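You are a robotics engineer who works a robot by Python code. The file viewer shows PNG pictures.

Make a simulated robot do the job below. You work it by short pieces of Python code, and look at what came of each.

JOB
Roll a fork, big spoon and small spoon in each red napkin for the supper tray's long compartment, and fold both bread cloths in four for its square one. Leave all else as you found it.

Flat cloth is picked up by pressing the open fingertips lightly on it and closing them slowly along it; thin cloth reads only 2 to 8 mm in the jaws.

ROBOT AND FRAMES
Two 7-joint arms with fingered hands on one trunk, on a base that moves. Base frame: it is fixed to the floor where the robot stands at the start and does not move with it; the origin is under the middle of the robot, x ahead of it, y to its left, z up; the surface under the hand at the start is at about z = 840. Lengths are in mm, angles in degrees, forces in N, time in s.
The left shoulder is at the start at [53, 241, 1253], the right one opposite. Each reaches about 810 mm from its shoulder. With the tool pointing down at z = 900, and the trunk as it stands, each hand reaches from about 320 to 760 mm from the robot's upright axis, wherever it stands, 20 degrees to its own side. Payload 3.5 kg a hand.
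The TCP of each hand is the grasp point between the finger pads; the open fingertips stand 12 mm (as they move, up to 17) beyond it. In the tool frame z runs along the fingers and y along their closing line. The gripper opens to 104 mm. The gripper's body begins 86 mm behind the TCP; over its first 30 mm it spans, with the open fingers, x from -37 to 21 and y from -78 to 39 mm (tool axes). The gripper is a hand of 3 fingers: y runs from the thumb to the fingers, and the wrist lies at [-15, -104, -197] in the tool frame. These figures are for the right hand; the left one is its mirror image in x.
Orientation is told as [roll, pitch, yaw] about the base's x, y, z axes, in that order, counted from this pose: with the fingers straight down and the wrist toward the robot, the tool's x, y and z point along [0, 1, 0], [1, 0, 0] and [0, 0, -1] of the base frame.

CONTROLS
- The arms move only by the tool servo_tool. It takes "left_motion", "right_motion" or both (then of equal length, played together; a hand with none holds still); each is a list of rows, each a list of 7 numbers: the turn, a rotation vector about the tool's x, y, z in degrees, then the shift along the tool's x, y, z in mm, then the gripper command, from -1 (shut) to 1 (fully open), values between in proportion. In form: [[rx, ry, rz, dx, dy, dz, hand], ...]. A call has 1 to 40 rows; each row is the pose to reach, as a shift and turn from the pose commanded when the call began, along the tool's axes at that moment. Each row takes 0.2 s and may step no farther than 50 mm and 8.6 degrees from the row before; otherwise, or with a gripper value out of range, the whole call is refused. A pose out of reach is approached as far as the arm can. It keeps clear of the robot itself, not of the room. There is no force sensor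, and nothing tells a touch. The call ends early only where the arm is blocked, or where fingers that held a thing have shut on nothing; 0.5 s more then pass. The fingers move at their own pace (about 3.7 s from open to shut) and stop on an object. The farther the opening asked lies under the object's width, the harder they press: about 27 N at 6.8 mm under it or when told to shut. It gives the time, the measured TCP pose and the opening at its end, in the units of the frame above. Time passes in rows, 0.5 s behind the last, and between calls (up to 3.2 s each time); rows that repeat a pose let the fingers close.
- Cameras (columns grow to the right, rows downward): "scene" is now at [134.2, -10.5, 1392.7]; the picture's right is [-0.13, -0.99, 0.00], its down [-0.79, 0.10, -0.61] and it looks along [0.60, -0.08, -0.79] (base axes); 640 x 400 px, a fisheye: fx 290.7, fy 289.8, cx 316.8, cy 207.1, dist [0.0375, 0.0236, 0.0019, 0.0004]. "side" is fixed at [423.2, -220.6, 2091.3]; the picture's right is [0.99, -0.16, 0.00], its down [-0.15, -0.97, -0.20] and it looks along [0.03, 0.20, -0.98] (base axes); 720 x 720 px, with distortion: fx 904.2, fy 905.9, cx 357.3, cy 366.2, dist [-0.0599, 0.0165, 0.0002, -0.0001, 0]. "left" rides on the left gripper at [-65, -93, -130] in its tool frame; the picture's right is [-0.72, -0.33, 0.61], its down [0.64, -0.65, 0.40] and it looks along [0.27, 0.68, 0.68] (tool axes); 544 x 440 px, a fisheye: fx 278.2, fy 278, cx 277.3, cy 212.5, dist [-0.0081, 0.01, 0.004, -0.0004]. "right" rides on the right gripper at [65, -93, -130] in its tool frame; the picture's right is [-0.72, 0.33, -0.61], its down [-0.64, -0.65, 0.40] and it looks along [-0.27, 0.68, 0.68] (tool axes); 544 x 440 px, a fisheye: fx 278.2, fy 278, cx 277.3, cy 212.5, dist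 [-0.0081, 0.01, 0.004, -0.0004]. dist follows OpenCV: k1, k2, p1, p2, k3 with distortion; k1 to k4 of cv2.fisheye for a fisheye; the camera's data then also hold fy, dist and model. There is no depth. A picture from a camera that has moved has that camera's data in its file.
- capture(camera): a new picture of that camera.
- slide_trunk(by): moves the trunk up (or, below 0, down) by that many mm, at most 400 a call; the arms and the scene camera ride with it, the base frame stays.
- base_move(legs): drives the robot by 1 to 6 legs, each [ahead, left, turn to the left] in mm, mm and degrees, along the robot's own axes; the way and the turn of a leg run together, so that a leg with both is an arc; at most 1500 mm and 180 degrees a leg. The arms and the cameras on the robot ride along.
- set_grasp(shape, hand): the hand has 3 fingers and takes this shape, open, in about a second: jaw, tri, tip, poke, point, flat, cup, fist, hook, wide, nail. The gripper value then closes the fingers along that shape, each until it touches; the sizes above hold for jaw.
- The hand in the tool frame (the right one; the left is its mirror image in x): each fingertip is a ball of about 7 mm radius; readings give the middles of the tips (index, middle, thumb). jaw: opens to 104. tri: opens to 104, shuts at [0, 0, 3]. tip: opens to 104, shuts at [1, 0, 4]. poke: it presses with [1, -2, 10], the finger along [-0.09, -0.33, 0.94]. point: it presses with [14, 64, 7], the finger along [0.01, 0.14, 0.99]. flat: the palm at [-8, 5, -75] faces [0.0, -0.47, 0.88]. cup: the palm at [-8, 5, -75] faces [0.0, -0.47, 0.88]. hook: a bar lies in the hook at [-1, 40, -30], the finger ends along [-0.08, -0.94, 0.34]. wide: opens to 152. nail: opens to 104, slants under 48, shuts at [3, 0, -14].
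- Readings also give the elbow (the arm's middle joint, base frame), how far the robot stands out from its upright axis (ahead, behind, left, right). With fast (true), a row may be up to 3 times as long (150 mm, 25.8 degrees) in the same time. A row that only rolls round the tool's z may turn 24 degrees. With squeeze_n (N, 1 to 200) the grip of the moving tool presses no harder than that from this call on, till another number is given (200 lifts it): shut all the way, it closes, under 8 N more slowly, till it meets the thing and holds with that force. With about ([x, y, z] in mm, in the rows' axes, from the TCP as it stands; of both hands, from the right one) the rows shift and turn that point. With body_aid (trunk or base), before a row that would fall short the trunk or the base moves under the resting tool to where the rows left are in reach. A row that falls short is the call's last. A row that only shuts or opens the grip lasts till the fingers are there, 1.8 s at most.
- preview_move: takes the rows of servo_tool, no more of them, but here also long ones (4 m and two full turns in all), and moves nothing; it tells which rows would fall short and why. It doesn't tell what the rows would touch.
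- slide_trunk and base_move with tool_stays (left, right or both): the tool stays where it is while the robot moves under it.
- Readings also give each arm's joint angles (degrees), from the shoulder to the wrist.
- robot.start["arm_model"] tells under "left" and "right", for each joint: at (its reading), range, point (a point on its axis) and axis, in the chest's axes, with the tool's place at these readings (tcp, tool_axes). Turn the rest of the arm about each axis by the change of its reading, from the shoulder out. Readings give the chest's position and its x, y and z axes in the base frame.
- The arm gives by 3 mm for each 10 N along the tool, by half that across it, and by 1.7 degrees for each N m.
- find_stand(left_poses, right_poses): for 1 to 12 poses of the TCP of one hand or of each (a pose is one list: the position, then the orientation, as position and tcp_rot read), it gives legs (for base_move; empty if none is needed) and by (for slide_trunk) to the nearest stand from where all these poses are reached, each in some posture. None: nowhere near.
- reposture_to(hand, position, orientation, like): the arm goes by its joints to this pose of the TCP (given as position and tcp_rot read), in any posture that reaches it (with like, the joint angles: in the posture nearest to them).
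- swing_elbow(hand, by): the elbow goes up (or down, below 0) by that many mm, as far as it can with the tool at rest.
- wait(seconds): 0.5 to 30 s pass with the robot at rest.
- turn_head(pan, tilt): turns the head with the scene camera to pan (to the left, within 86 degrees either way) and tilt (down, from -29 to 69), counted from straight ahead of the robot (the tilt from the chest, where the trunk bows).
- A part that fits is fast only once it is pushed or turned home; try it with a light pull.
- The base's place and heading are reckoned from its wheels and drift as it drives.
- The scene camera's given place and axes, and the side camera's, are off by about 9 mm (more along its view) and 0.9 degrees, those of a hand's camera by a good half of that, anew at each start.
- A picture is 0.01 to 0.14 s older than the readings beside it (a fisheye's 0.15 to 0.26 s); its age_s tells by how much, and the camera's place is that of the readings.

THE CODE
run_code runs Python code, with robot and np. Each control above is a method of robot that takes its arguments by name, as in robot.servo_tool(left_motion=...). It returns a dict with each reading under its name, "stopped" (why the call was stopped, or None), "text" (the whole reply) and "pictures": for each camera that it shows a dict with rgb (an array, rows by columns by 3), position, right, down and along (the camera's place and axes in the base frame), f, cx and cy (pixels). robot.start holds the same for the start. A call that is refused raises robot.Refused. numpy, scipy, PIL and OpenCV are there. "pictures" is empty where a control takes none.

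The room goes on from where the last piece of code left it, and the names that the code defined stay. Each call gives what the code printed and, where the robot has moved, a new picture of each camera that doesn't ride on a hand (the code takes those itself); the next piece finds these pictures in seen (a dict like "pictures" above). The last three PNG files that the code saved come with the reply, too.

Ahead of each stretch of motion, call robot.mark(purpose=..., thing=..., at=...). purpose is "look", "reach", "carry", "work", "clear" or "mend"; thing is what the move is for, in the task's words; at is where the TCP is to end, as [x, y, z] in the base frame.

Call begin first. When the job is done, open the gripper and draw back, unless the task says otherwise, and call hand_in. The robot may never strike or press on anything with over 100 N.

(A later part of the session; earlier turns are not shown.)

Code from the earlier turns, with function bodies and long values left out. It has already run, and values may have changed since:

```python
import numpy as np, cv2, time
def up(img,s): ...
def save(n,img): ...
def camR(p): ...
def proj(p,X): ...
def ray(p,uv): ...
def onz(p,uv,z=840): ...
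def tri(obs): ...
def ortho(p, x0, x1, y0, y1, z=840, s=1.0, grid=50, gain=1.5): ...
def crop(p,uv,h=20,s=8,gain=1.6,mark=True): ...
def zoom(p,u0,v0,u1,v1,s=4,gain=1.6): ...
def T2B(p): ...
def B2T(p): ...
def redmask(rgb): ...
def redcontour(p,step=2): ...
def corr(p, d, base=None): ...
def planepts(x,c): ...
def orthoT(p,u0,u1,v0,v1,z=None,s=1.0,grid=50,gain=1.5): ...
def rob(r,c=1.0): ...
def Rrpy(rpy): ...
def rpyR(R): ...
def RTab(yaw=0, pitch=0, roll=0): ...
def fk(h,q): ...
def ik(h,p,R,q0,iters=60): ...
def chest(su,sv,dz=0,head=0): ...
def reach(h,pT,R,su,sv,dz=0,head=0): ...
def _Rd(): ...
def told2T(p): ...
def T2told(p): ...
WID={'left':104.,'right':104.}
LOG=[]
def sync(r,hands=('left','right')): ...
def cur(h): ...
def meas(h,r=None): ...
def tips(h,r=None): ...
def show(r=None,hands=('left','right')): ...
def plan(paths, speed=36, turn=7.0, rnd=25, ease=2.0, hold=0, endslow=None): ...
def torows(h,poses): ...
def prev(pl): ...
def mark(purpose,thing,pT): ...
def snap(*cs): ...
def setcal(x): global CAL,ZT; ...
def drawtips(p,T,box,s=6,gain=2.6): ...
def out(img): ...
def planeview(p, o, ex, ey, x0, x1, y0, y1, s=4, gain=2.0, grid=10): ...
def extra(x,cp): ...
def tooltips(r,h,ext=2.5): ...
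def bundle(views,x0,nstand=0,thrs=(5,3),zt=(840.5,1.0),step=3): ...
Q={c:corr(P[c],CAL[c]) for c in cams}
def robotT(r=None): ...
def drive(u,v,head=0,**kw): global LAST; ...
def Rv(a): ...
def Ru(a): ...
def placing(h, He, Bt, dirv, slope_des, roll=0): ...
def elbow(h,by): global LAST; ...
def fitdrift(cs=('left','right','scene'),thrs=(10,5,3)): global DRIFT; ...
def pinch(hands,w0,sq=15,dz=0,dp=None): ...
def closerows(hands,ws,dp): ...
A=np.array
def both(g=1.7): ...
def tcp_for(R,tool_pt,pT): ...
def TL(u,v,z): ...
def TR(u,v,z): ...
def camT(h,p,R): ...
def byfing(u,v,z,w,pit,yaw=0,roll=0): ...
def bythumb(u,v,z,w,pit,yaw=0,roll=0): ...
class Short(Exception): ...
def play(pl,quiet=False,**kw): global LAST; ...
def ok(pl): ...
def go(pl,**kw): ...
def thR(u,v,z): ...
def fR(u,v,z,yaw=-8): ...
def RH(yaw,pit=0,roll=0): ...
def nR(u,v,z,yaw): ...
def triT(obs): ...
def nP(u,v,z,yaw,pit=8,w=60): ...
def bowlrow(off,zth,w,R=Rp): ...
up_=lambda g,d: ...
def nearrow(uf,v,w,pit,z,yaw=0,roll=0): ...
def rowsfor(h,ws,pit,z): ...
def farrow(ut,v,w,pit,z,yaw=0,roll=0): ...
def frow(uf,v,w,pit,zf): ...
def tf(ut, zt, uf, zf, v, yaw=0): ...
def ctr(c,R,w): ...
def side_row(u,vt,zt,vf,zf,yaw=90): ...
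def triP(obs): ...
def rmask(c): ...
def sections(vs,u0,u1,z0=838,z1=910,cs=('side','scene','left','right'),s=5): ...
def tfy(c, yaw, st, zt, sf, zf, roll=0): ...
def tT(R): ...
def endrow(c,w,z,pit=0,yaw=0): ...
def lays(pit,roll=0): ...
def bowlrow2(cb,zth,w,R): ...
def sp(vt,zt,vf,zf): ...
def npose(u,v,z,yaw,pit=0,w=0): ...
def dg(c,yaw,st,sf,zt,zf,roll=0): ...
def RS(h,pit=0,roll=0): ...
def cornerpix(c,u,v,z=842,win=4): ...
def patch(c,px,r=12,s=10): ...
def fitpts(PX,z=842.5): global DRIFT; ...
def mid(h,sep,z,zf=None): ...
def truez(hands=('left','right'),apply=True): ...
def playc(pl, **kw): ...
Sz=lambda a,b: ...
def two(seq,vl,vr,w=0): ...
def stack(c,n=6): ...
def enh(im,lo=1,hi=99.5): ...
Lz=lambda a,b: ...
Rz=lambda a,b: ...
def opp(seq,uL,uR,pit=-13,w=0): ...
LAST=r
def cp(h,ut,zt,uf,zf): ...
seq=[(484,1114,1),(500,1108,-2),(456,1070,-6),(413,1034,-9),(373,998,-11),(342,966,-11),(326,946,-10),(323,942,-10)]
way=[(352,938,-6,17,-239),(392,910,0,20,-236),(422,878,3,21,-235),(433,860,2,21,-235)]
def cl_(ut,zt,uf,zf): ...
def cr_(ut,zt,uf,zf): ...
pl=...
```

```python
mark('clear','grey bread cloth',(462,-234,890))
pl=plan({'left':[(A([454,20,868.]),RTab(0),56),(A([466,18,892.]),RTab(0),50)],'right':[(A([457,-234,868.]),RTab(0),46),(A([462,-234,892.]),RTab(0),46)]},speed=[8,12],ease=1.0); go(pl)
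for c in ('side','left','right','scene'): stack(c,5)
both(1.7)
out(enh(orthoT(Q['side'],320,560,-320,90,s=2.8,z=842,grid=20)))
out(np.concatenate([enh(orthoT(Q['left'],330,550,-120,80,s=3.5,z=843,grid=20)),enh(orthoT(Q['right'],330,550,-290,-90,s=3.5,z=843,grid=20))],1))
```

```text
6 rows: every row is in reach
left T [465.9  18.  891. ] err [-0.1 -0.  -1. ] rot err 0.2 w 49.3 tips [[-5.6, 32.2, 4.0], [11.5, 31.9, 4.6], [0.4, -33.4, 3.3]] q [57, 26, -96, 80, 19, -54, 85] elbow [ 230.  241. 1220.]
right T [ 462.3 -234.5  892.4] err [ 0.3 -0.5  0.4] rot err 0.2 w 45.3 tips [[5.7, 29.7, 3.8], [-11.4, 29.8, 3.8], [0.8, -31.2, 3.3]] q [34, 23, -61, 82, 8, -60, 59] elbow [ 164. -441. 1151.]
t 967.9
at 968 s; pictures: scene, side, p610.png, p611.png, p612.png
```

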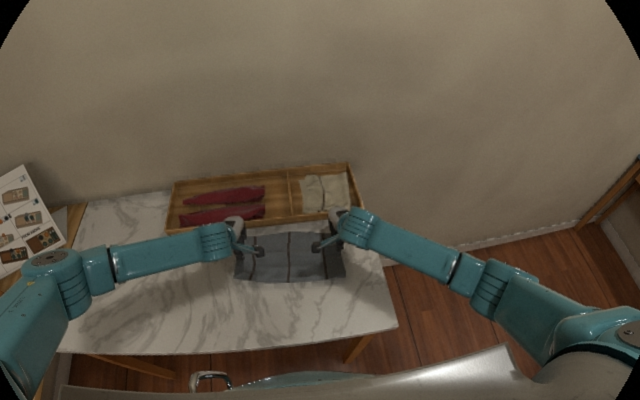

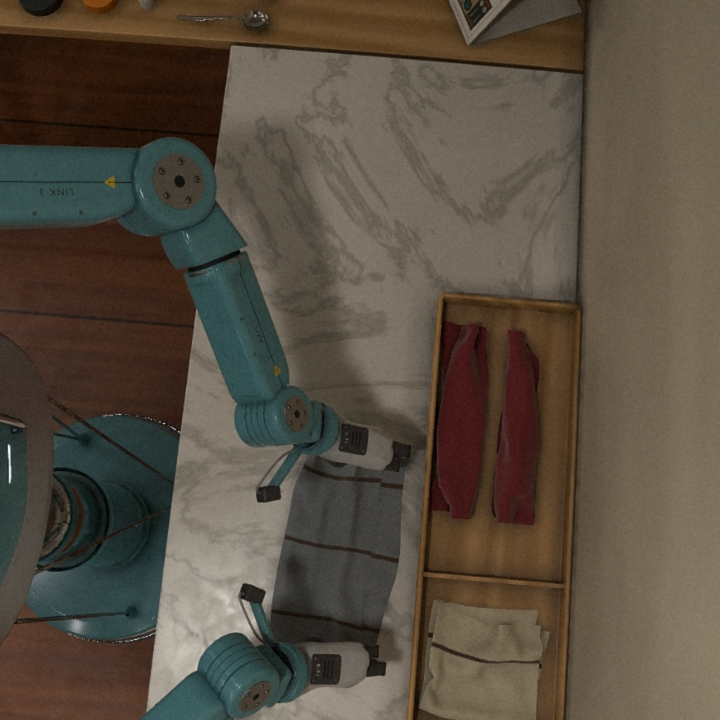

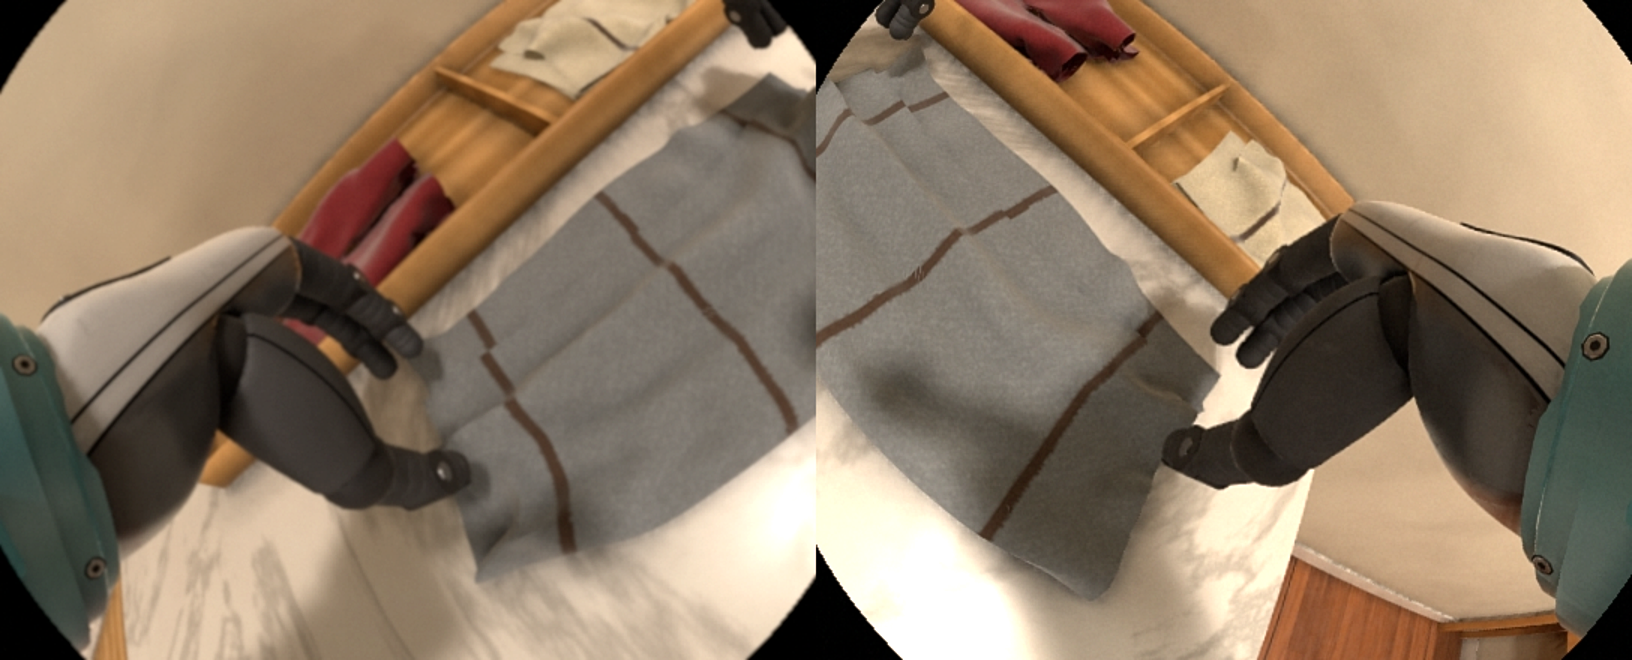

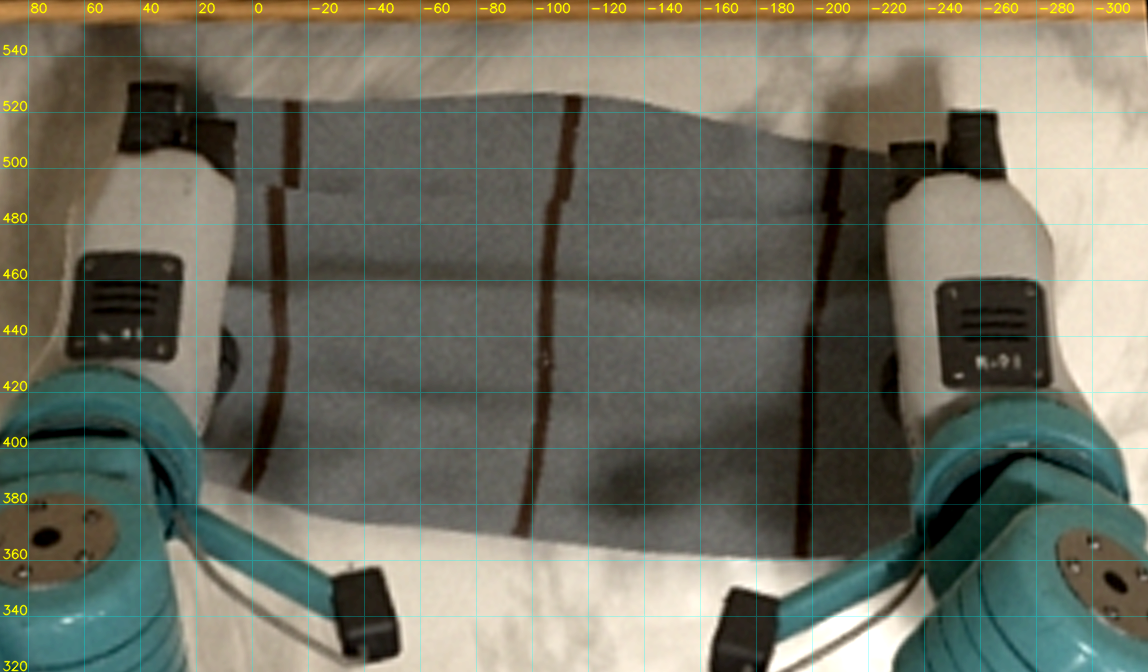

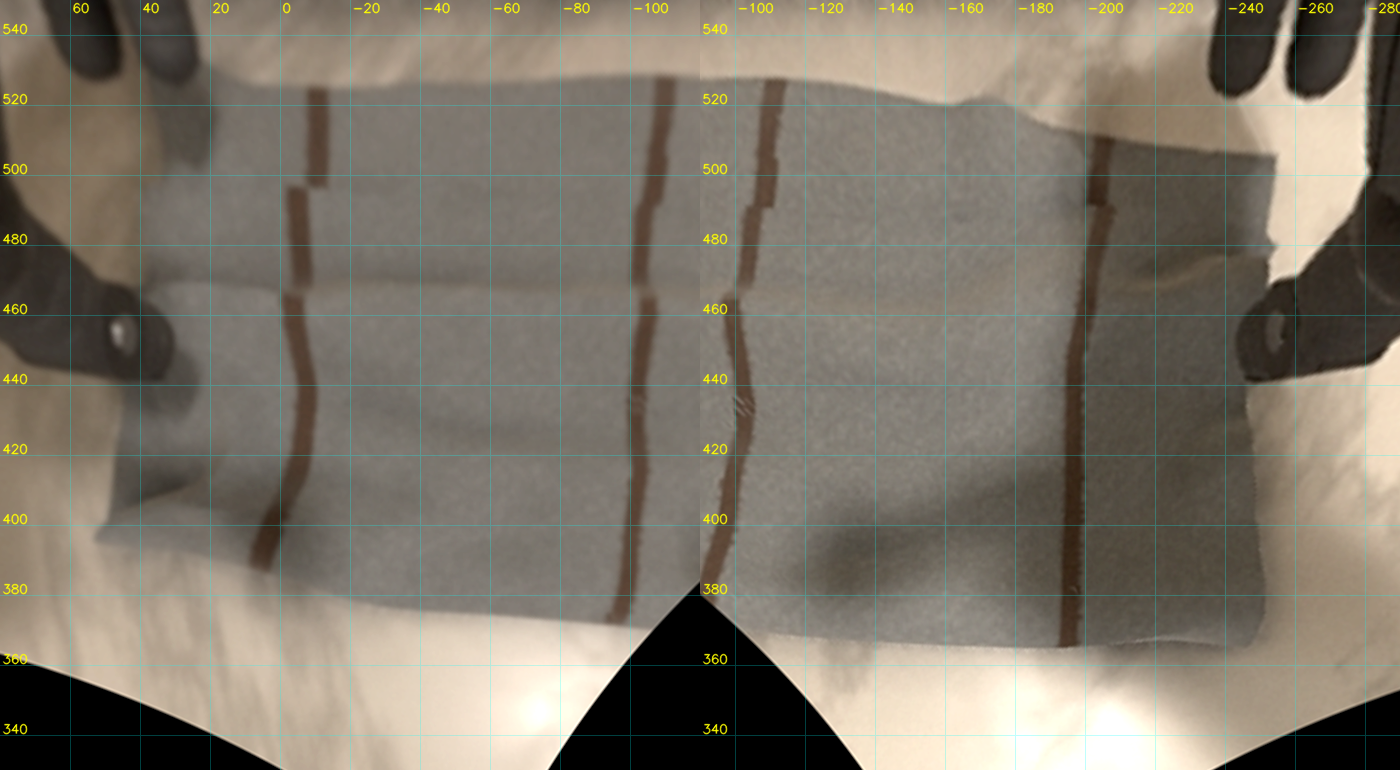

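```python
mark('mend','grey bread cloth, upper layer',(468,-182,851))
def cl_(ut,zt,uf,zf): return tf(ut,zt,uf,zf,14,0)
def cr_(ut,zt,uf,zf): return tf(ut,zt,uf,zf,-184,0)
pl=plan({'left':[cl_(440,864,487,864),cl_(440,853,487,853),cl_(440,847.2,487,847.0)],'right':[cr_(431,864,477,864),cr_(431,853,477,853),cr_(431,847.0,477,846.8)]},speed=[16,7,3.5],ease=0.8)
for k in (1,1,2,2,3,3,4,4,5,5):
    pl['left'].append(cl_(440+3.6*k,847.2,487,847.0)); pl['right'].append(cr_(431+3.6*k,847.0,477,846.8))
playc(pl,squeeze_n=27)
print(tips('left').round(1),tips('right').round(1))
snap('scene','side','left','right')
both(1.7)
out(np.concatenate([enh(orthoT(Q['left'],330,550,-120,80,s=3.5,z=843,grid=20)),enh(orthoT(Q['right'],330,550,-290,-90,s=3.5,z=843,grid=20))],1))
out(enh(orthoT(Q['side'],320,560,-320,90,s=2.8,z=842,grid=20)))
```

```text
left T [473.3  13.7 851.3] err [ 0.6 -0.3  0.6] rot err 0.4 w 12.1 tips [[-6.2, 8.8, 2.3], [10.9, 9.8, 2.3], [-0.7, -5.5, 0.7]] q [52, 21, -96, 69, 14, -48, 86] elbow [ 222.  216. 1197.]
right T [ 463.1 -184.1  851.4] err [-0.1 -0.1  0.9] rot err 0.3 w 9.6 tips [[6.0, 10.3, 3.2], [-11.0, 12.8, 3.8], [0.6, -6.8, 0.9]] q [33, 12, -62, 68, 0, -53, 63] elbow [ 165. -386. 1136.]
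t 971.9
[[482.2   7.5 849.2]
 [483.2  24.6 849.2]
 [467.9  13.  850.5]] [[ 473.4 -178.1  848.5]
 [ 476.  -195.   847.9]
 [ 456.3 -183.5  850.3]]
at 972 s; pictures: scene, side, p613.png, p614.png, p615.png
```

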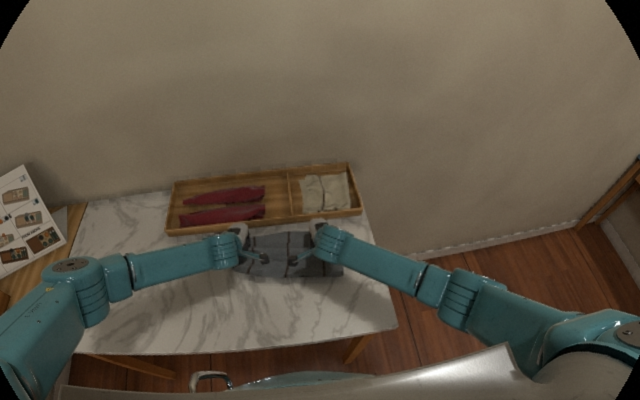

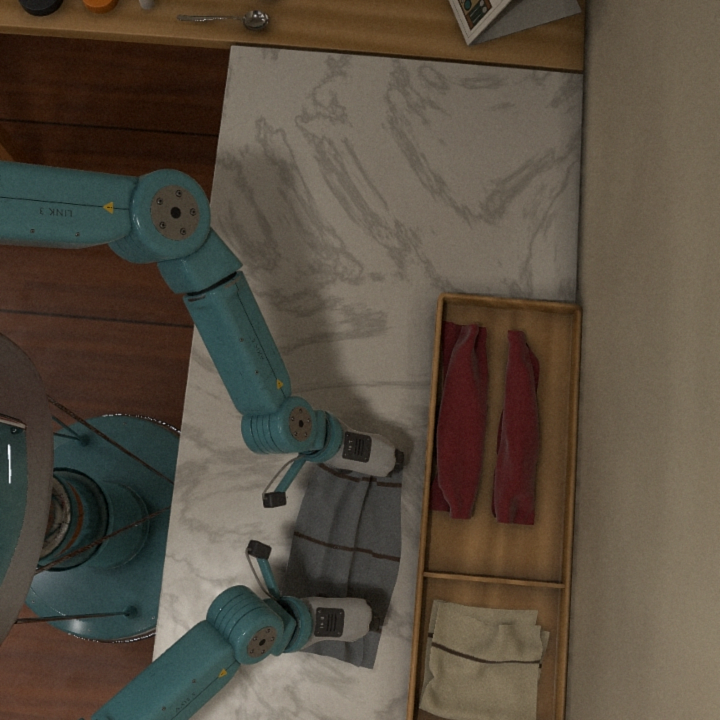

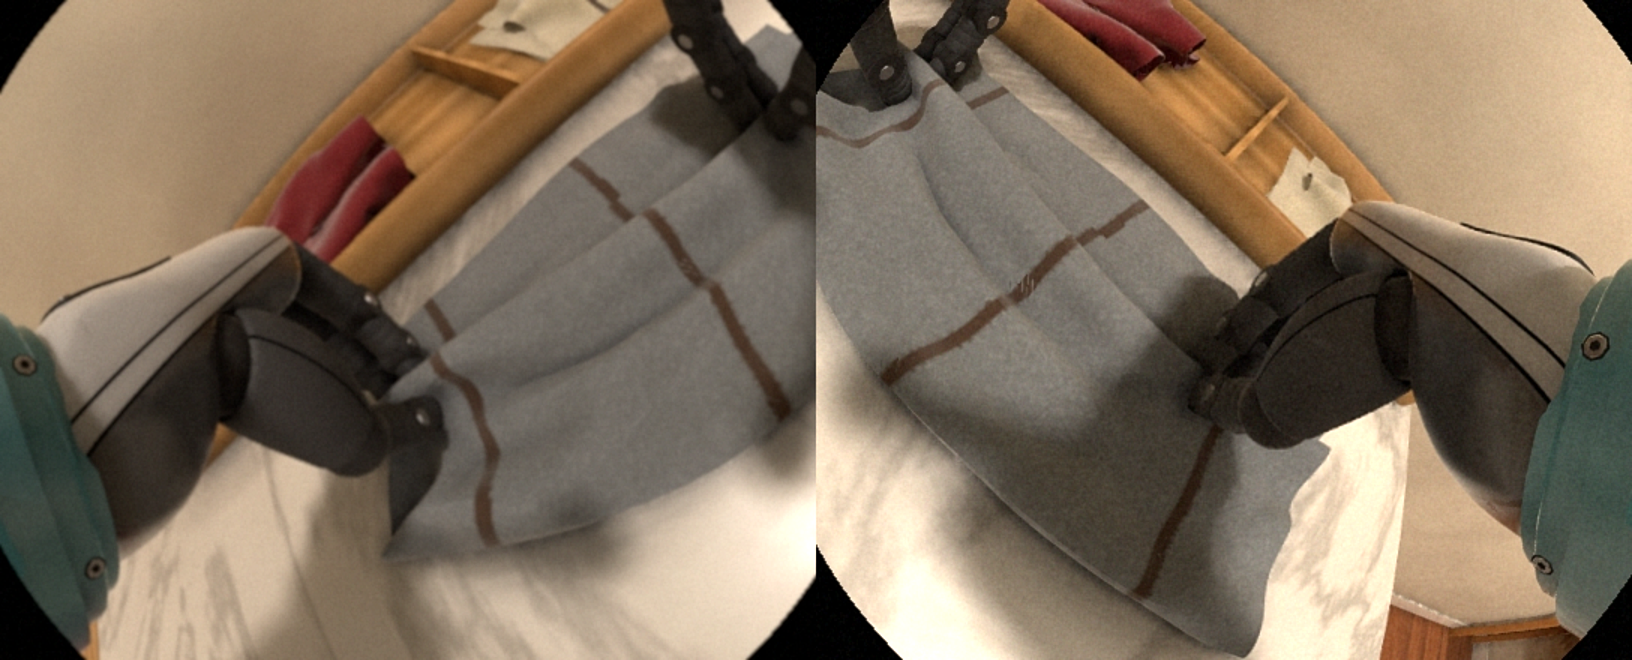

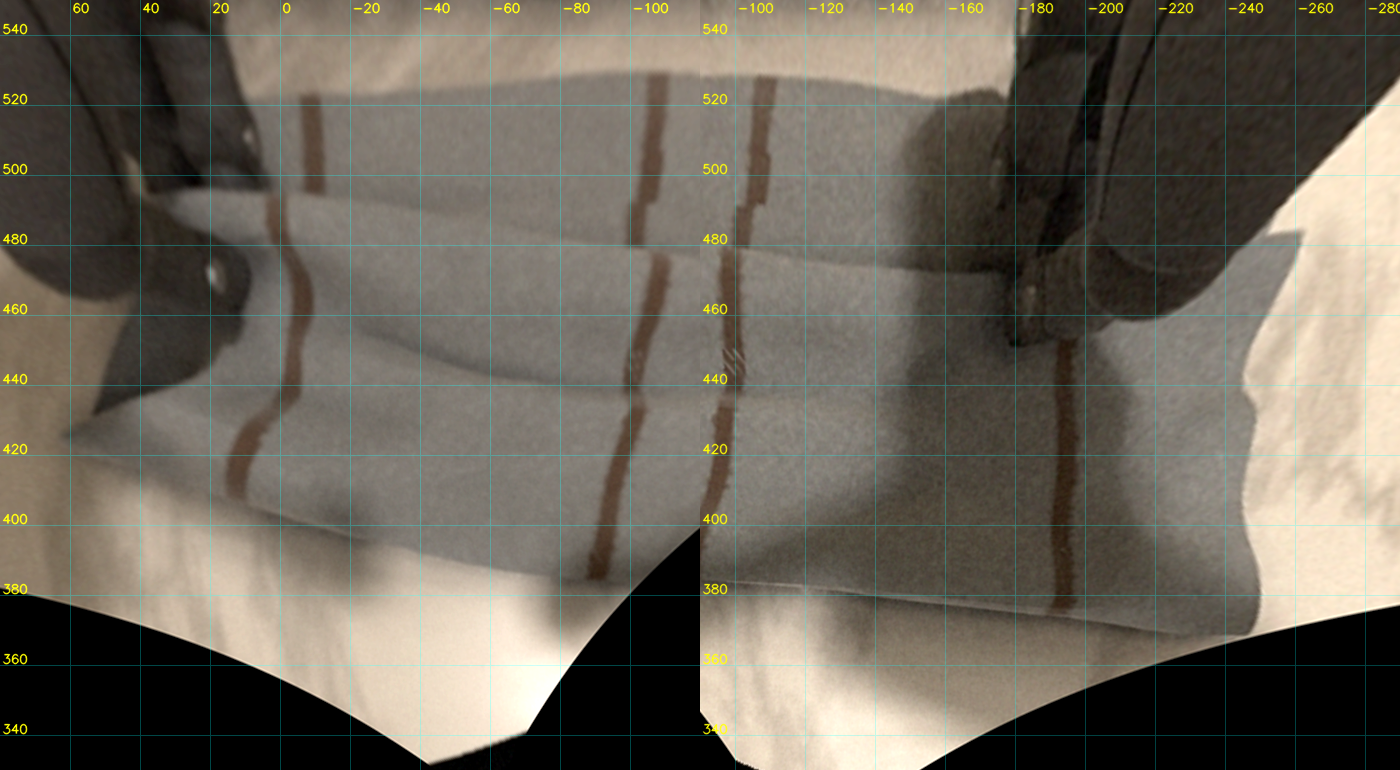

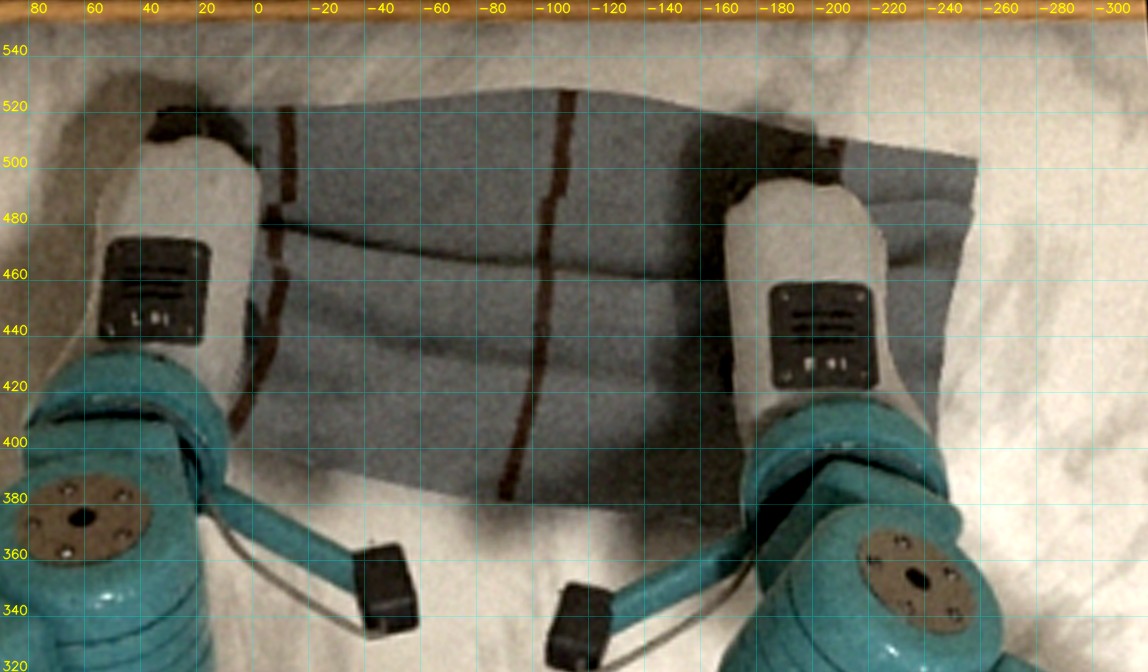

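```python
pl={'left':[],'right':[]}
for k in (0,1,2,3,4,5,6,7,8,9,9):
    pl['left'].append(cl_(462,846.3,486+3.6*k,846.9)); pl['right'].append(cr_(452,846.1,476+3.4*k,846.7))
playc(pl,squeeze_n=27)
print(tips('left').round(1),tips('right').round(1))
snap('scene','side','left','right')
both(1.7)
out(np.concatenate([enh(orthoT(Q['left'],330,550,-120,80,s=3.5,z=843,grid=20)),enh(orthoT(Q['right'],330,550,-290,-90,s=3.5,z=843,grid=20))],1))
out(enh(orthoT(Q['side'],320,560,-320,90,s=2.8,z=842,grid=20)))
```

```text
left T [490.1  14.1 850.8] err [-0.3  0.1  0.6] rot err 0.3 w 31.9 tips [[-5.6, 14.3, 2.1], [11.1, 20.8, 1.9], [-1.2, -14.4, -0.2]] q [53, 19, -95, 64, 16, -45, 84] elbow [ 227.  205. 1198.]
right T [ 478.9 -184.2  852.1] err [-0.6 -0.2  2.1] rot err 0.3 w 37.2 tips [[5.8, 21.0, 3.1], [-11.1, 24.0, 3.0], [0.9, -25.2, 1.5]] q [36, 11, -63, 63, 2, -52, 62] elbow [ 177. -377. 1143.]
t 974.9
[[504.5   8.4 849. ]
 [511.   25.1 849.4]
 [475.7  12.9 850.7]] [[ 499.9 -178.3  849.5]
 [ 503.  -195.2  849.7]
 [ 453.7 -183.4  850. ]]
at 975 s; pictures: scene, side, p616.png, p617.png, p618.png
```

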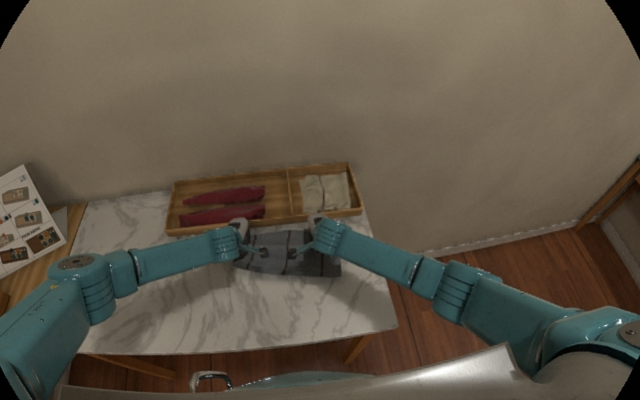

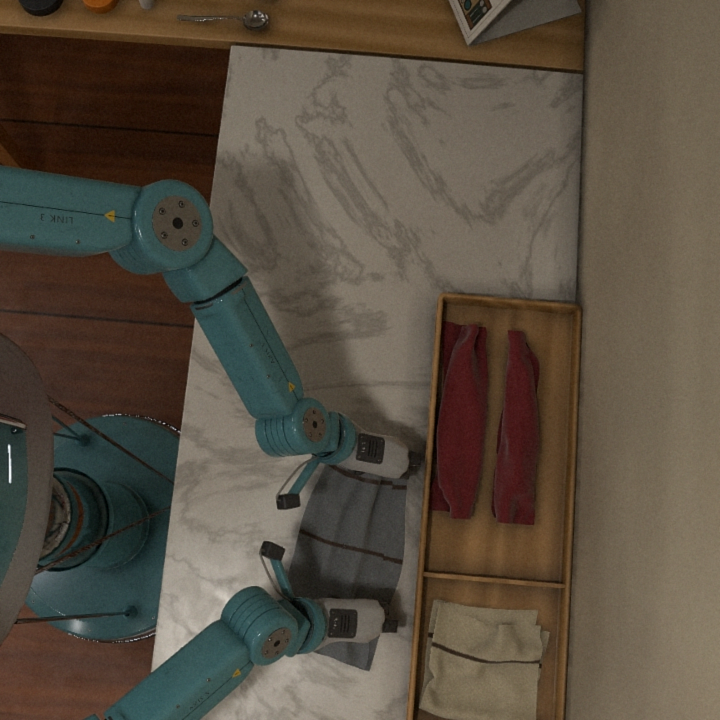

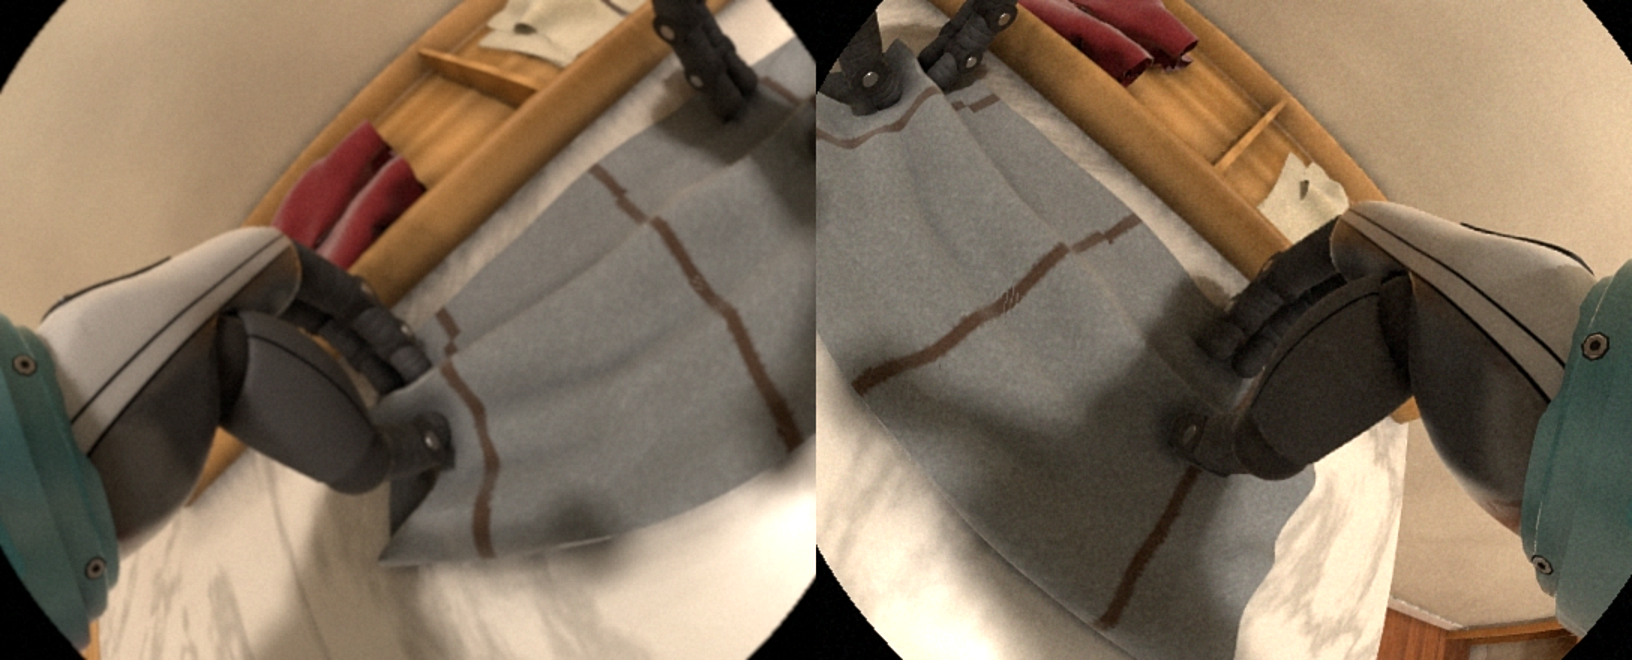

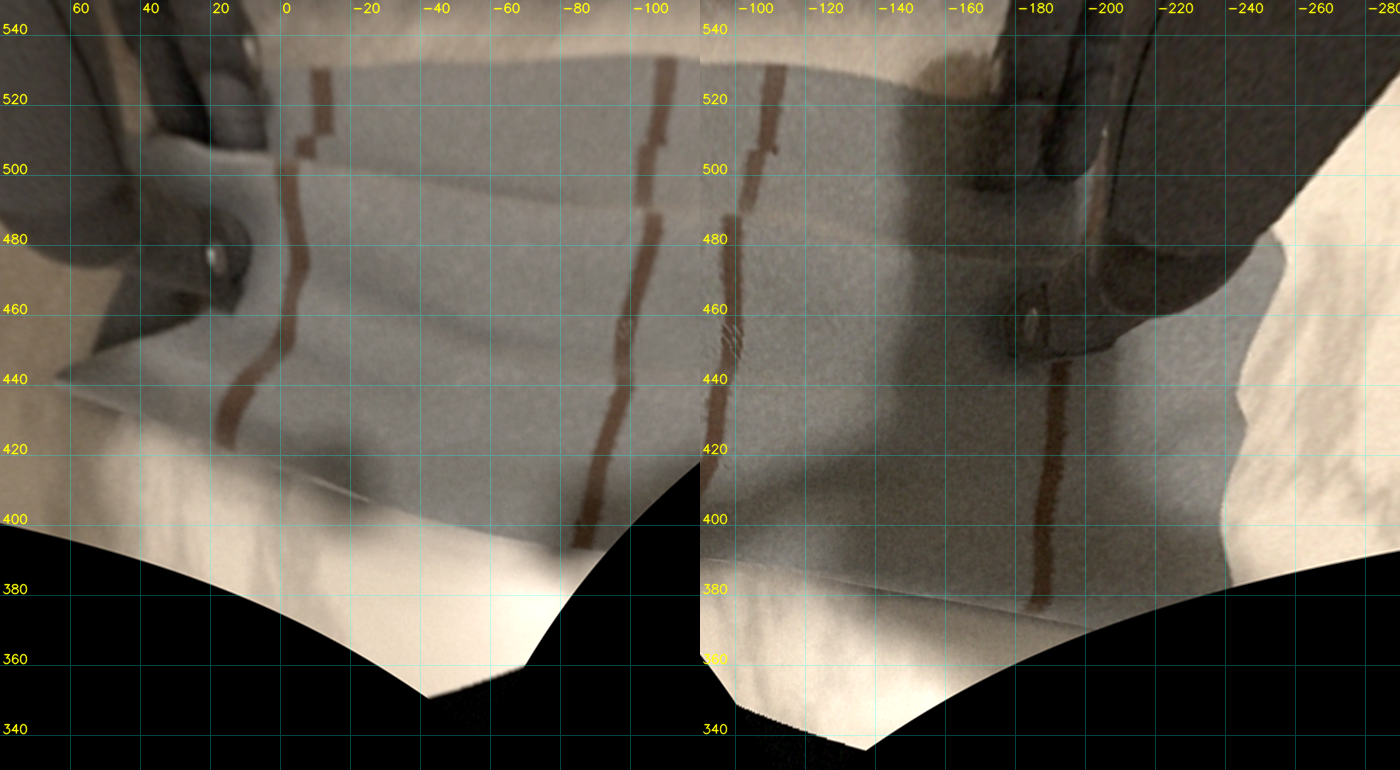

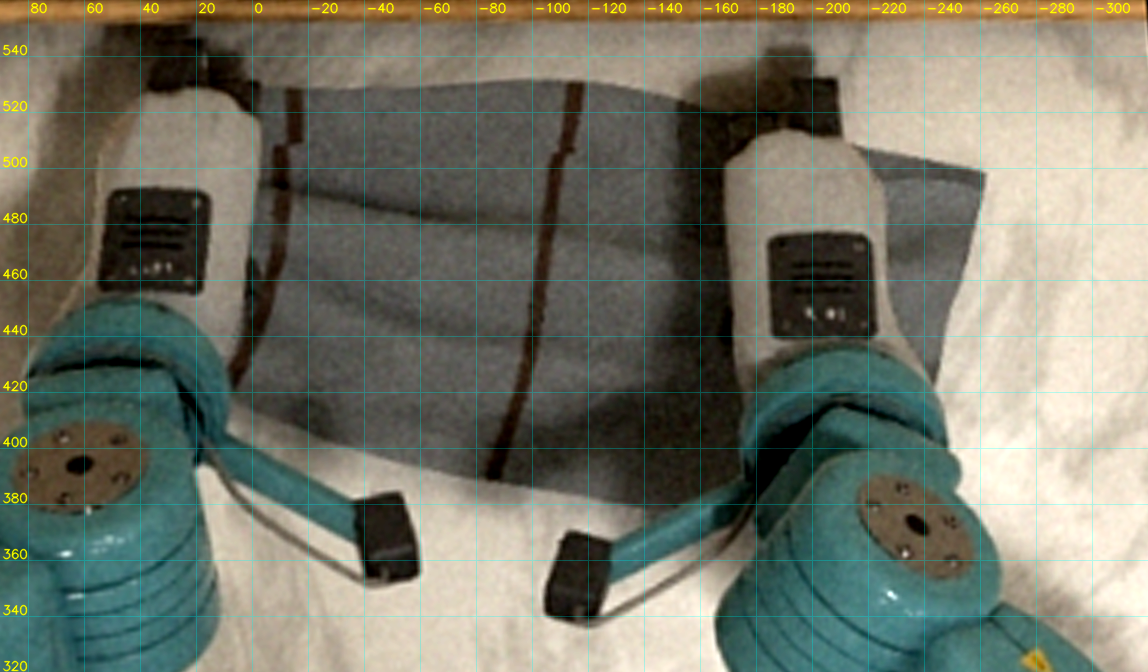

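```python
mark('reach','grey bread cloth, second fold',(480,-200,935))
pl=plan({'left':[(A([489,14,866.]),RTab(0),38),(A([484,16,895.]),RTab(-3),44),(A([425,20,935.]),RTab(-60),56)],
         'right':[(A([479,-184,866.]),RTab(0),40),(A([478,-190,895.]),RTab(3),44),(A([455,-225,935.]),RTab(60),56)]},speed=[6,12,20],turn=8,ease=1.2); go(pl)
for c in ('side','left','right','scene'): stack(c,5)
both(1.7)
out(enh(orthoT(Q['side'],320,560,-320,90,s=2.8,z=842,grid=20)))
out(np.concatenate([enh(orthoT(Q['left'],330,550,-120,80,s=3.5,z=843,grid=20)),enh(orthoT(Q['right'],330,550,-290,-90,s=3.5,z=843,grid=20))],1))
```

```text
14 rows: every row is in reach
left T [425.8  20.8 934.2] err [ 0.8  0.8 -0.8] rot err 0.2 w 54.6 tips [[-6.0, 34.6, 4.1], [10.8, 34.5, 4.7], [-0.1, -35.7, 2.5]] q [90, 25, -143, 86, 64, 0, 29] elbow [ 279.  247. 1355.]
right T [ 454.9 -224.6  935.2] err [-0.1  0.4  0.2] rot err 0.2 w 54.9 tips [[6.4, 33.3, 4.3], [-10.8, 34.2, 2.5], [0.1, -34.8, 3.9]] q [53, 33, -77, 77, 76, -39, -24] elbow [ 209. -489. 1223.]
t 978.6
at 979 s; pictures: scene, side, p619.png, p620.png, p621.png
```

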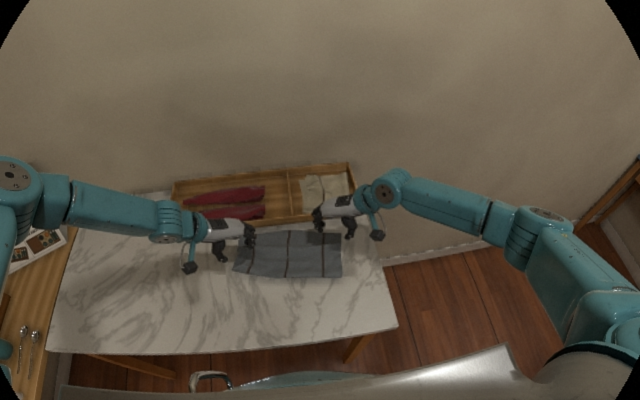

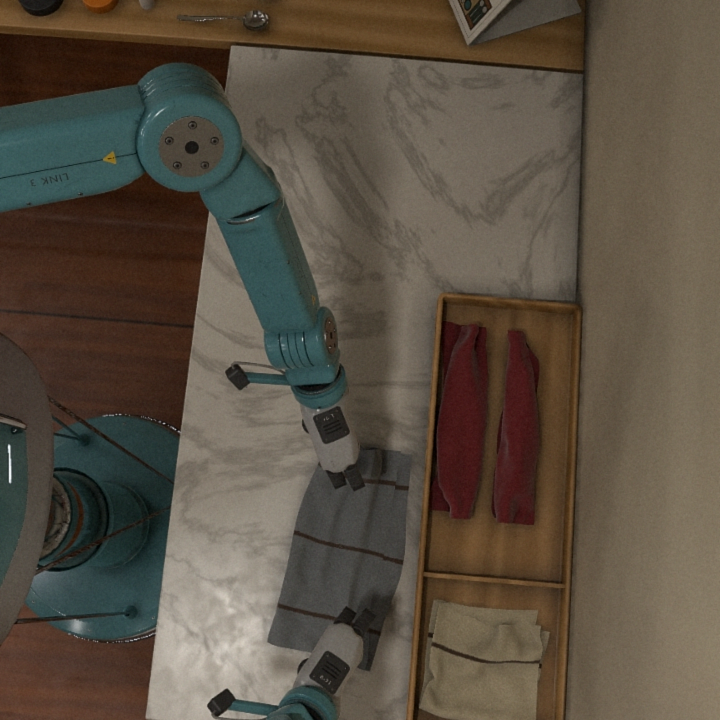

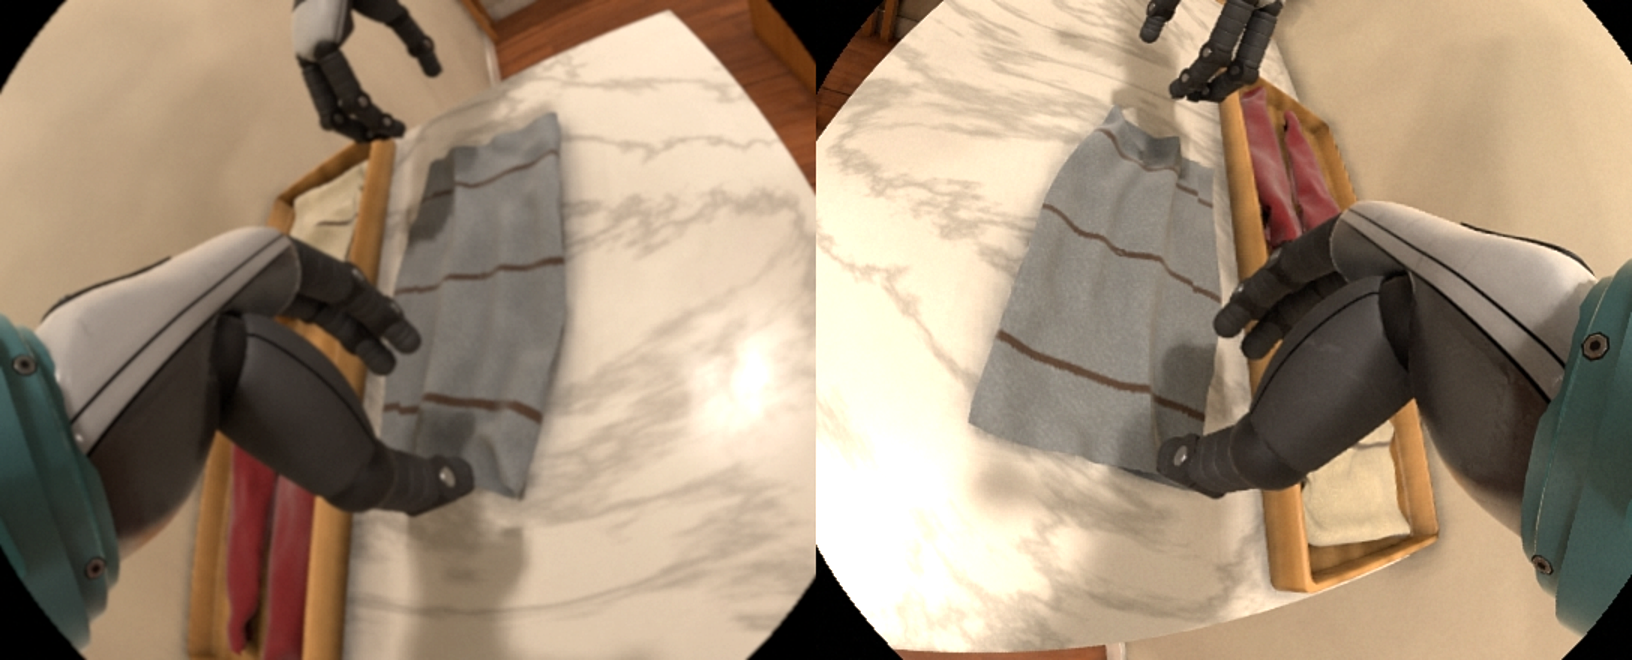

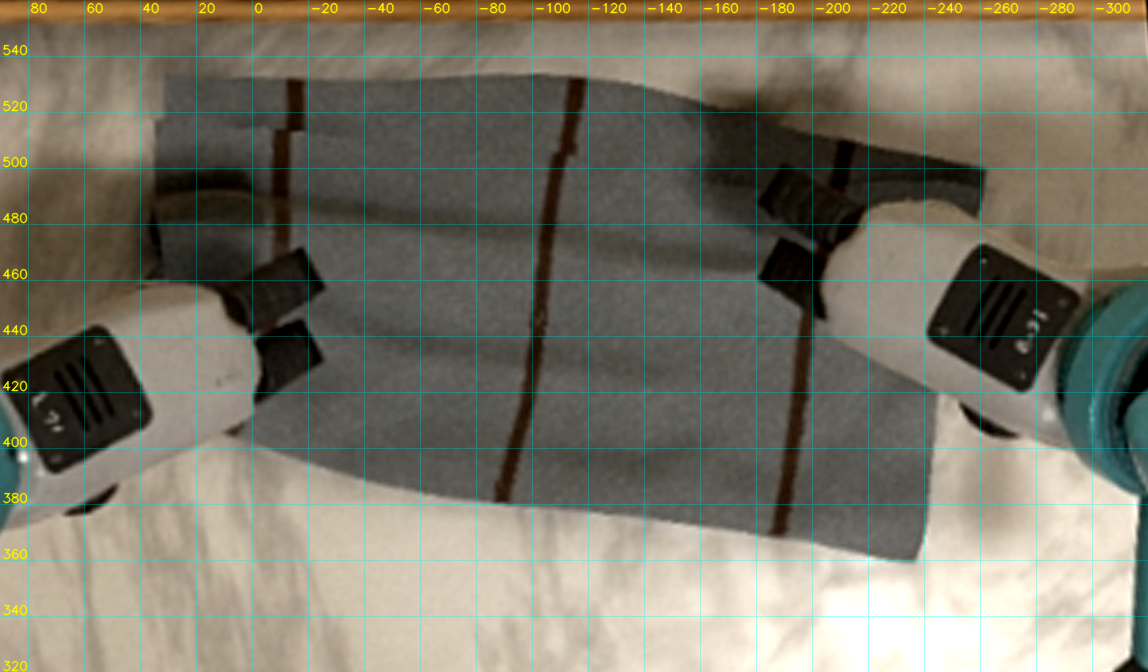

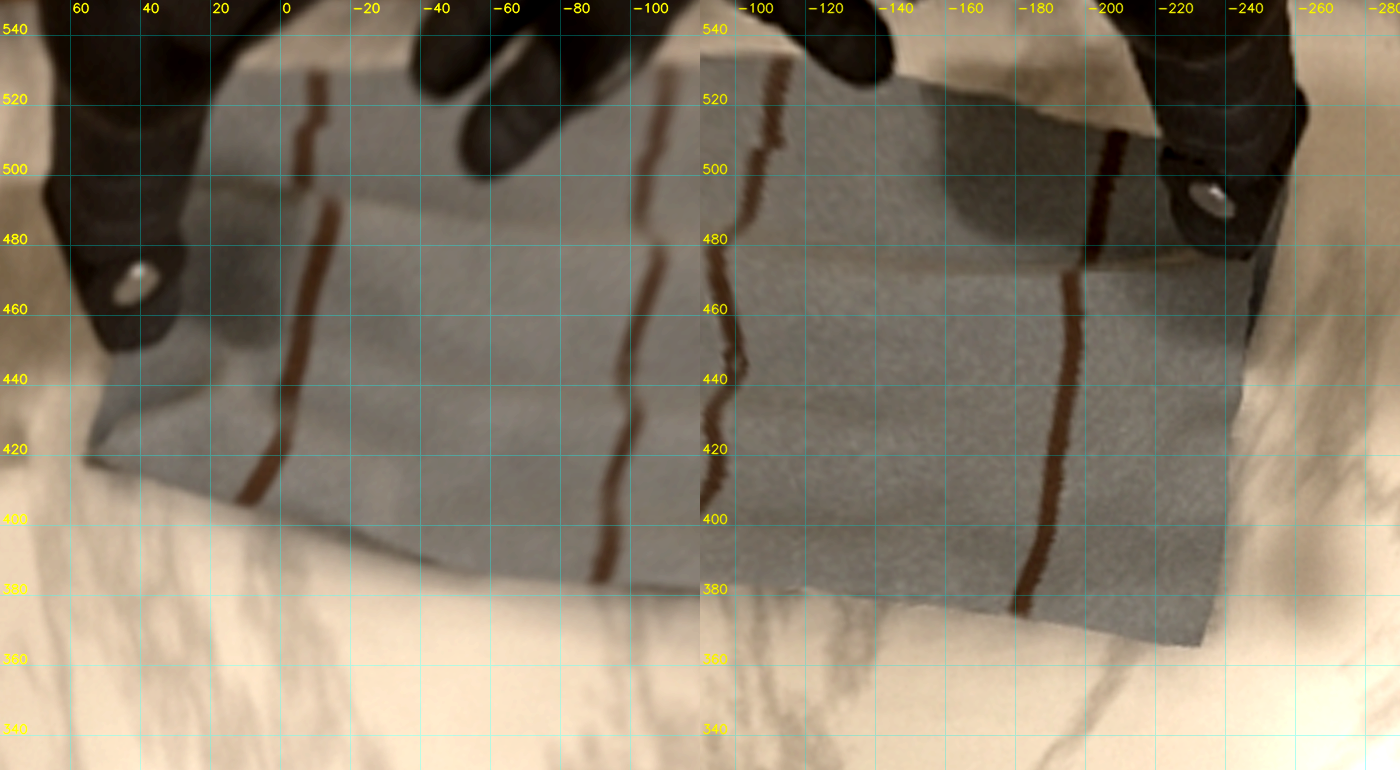

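```python
for dz in (40,0,-45):
    print(dz,[round(reach(h,A(p,float),RTab(y),60,-100,dz,-2)[0]) for h,p,y in (('left',(404,-93,851),-100),('right',(495,-109,851),80),('left',(425,20,935),-60),('right',(455,-225,935),60),('left',(420,-93,1000),-95))])
```

```text
40 [45, 44, 17, 27, 29]
0 [39, 46, 13, 23, 27]
-45 [33, 47, 9, 20, 26]
at 979 s; pictures: none, as the robot has not moved
```

```python
C={'left':(404,-93),'right':(495,-109)}; Y={'left':-100,'right':80}
aL=mid('left',76,900); aR=mid('right',76,900)
for h,a in (('left',aL),('right',aR)): print(h,reach(h,a[0],a[1],-30,-103,130,0)[0])
mark('reach','grey bread cloth, second fold',aR[0])
pl=plan({'left':[(A([402,-30,925.]),RTab(-92),aL[2]),aL],'right':[(A([488,-180,925.]),RTab(76),aR[2]),aR]},speed=20,turn=8,ease=1.5); go(pl)
w0=dict(WID)
drive(60,-100,-2,tool_stays='both'); print(LAST['stopped'])
r=robot.slide_trunk(by=-175,tool_stays='both'); LAST=r; LOG.append(r); print(r['stopped']); sync(r); show(r)
for c in ('side','left','right','scene'): stack(c,3)
both(1.7)
print(tips('left').round(1),tips('right').round(1),WID)
out(np.concatenate([enh(orthoT(Q[c],330,580,-290,80,s=2.1,z=843,grid=20)) for c in ('left','right')],1))
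```

```text
left 39.21168944672927
right 28.714578364425662
10 rows: every row is in reach
left T [404.5 -93.8 902.7] err [ 0.5 -0.6 -0.9] rot err 0.2 w 60.5 tips [[-6.9, 36.9, 3.9], [11.3, 37.5, 3.5], [0.1, -38.1, 3.6]] q [78, 5, -136, 55, -12, 33, 80] elbow [ 287.  141. 1293.]
right T [ 491.9 -109.1  904.4] err [-3.1 -0.3  0.8] rot err 0.4 w 58.9 tips [[6.3, 37.6, 4.0], [-10.8, 37.1, 3.0], [-0.5, -38.5, 3.5]] q [63, -7, -104, 13, 138, -47, -85] elbow [ 254. -283. 1238.]
t 982.6
leg [90.9  4.4] -1.9
left T [404.5 -93.6 902.7] err [0. 0. 0.] rot err 0.0 w 60.5 tips [[-6.9, 36.9, 3.9], [11.3, 37.5, 3.5], [0.1, -38.1, 3.6]] q [78, 5, -136, 55, -12, 33, 80] elbow [ 287.  141. 1294.]
right T [ 492.1 -109.1  904.4] err [0. 0. 0.] rot err 0.0 w 58.9 tips [[6.3, 37.6, 4.0], [-10.8, 37.1, 3.0], [-0.5, -38.5, 3.5]] q [63, -7, -104, 13, 138, -47, -85] elbow [ 254. -283. 1237.]
t 983.1
robot [ -31.  -102.7   -0.1]
None
None
left T [404.4 -93.5 903.8] err [0. 0. 0.] rot err 0.0 w 60.5 tips [[-6.9, 36.9, 3.9], [11.3, 37.5, 3.5], [0.1, -38.1, 3.6]] q [116, 13, -140, 93, -10, 26, 94] elbow [ 321.  183. 1286.]
right T [ 491.8 -109.   905.1] err [0. 0. 0.] rot err 0.0 w 58.9 tips [[6.3, 37.6, 4.0], [-10.8, 37.1, 3.0], [-0.5, -38.5, 3.5]] q [101, 17, -119, 78, 129, -31, -44] elbow [ 326. -413. 1219.]
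t 986.2
[[ 391.2 -128.7  900.4]
 [ 409.  -132.5  900.8]
 [ 411.2  -56.1  899.7]] [[ 492.2  -70.8  901.8]
 [ 509.   -74.4  902.8]
 [ 485.5 -146.9  900.9]] {'left': np.float64(61.4), 'right': np.float64(61.4)}
at 986 s; pictures: scene, side, p622.png, p623.png
```

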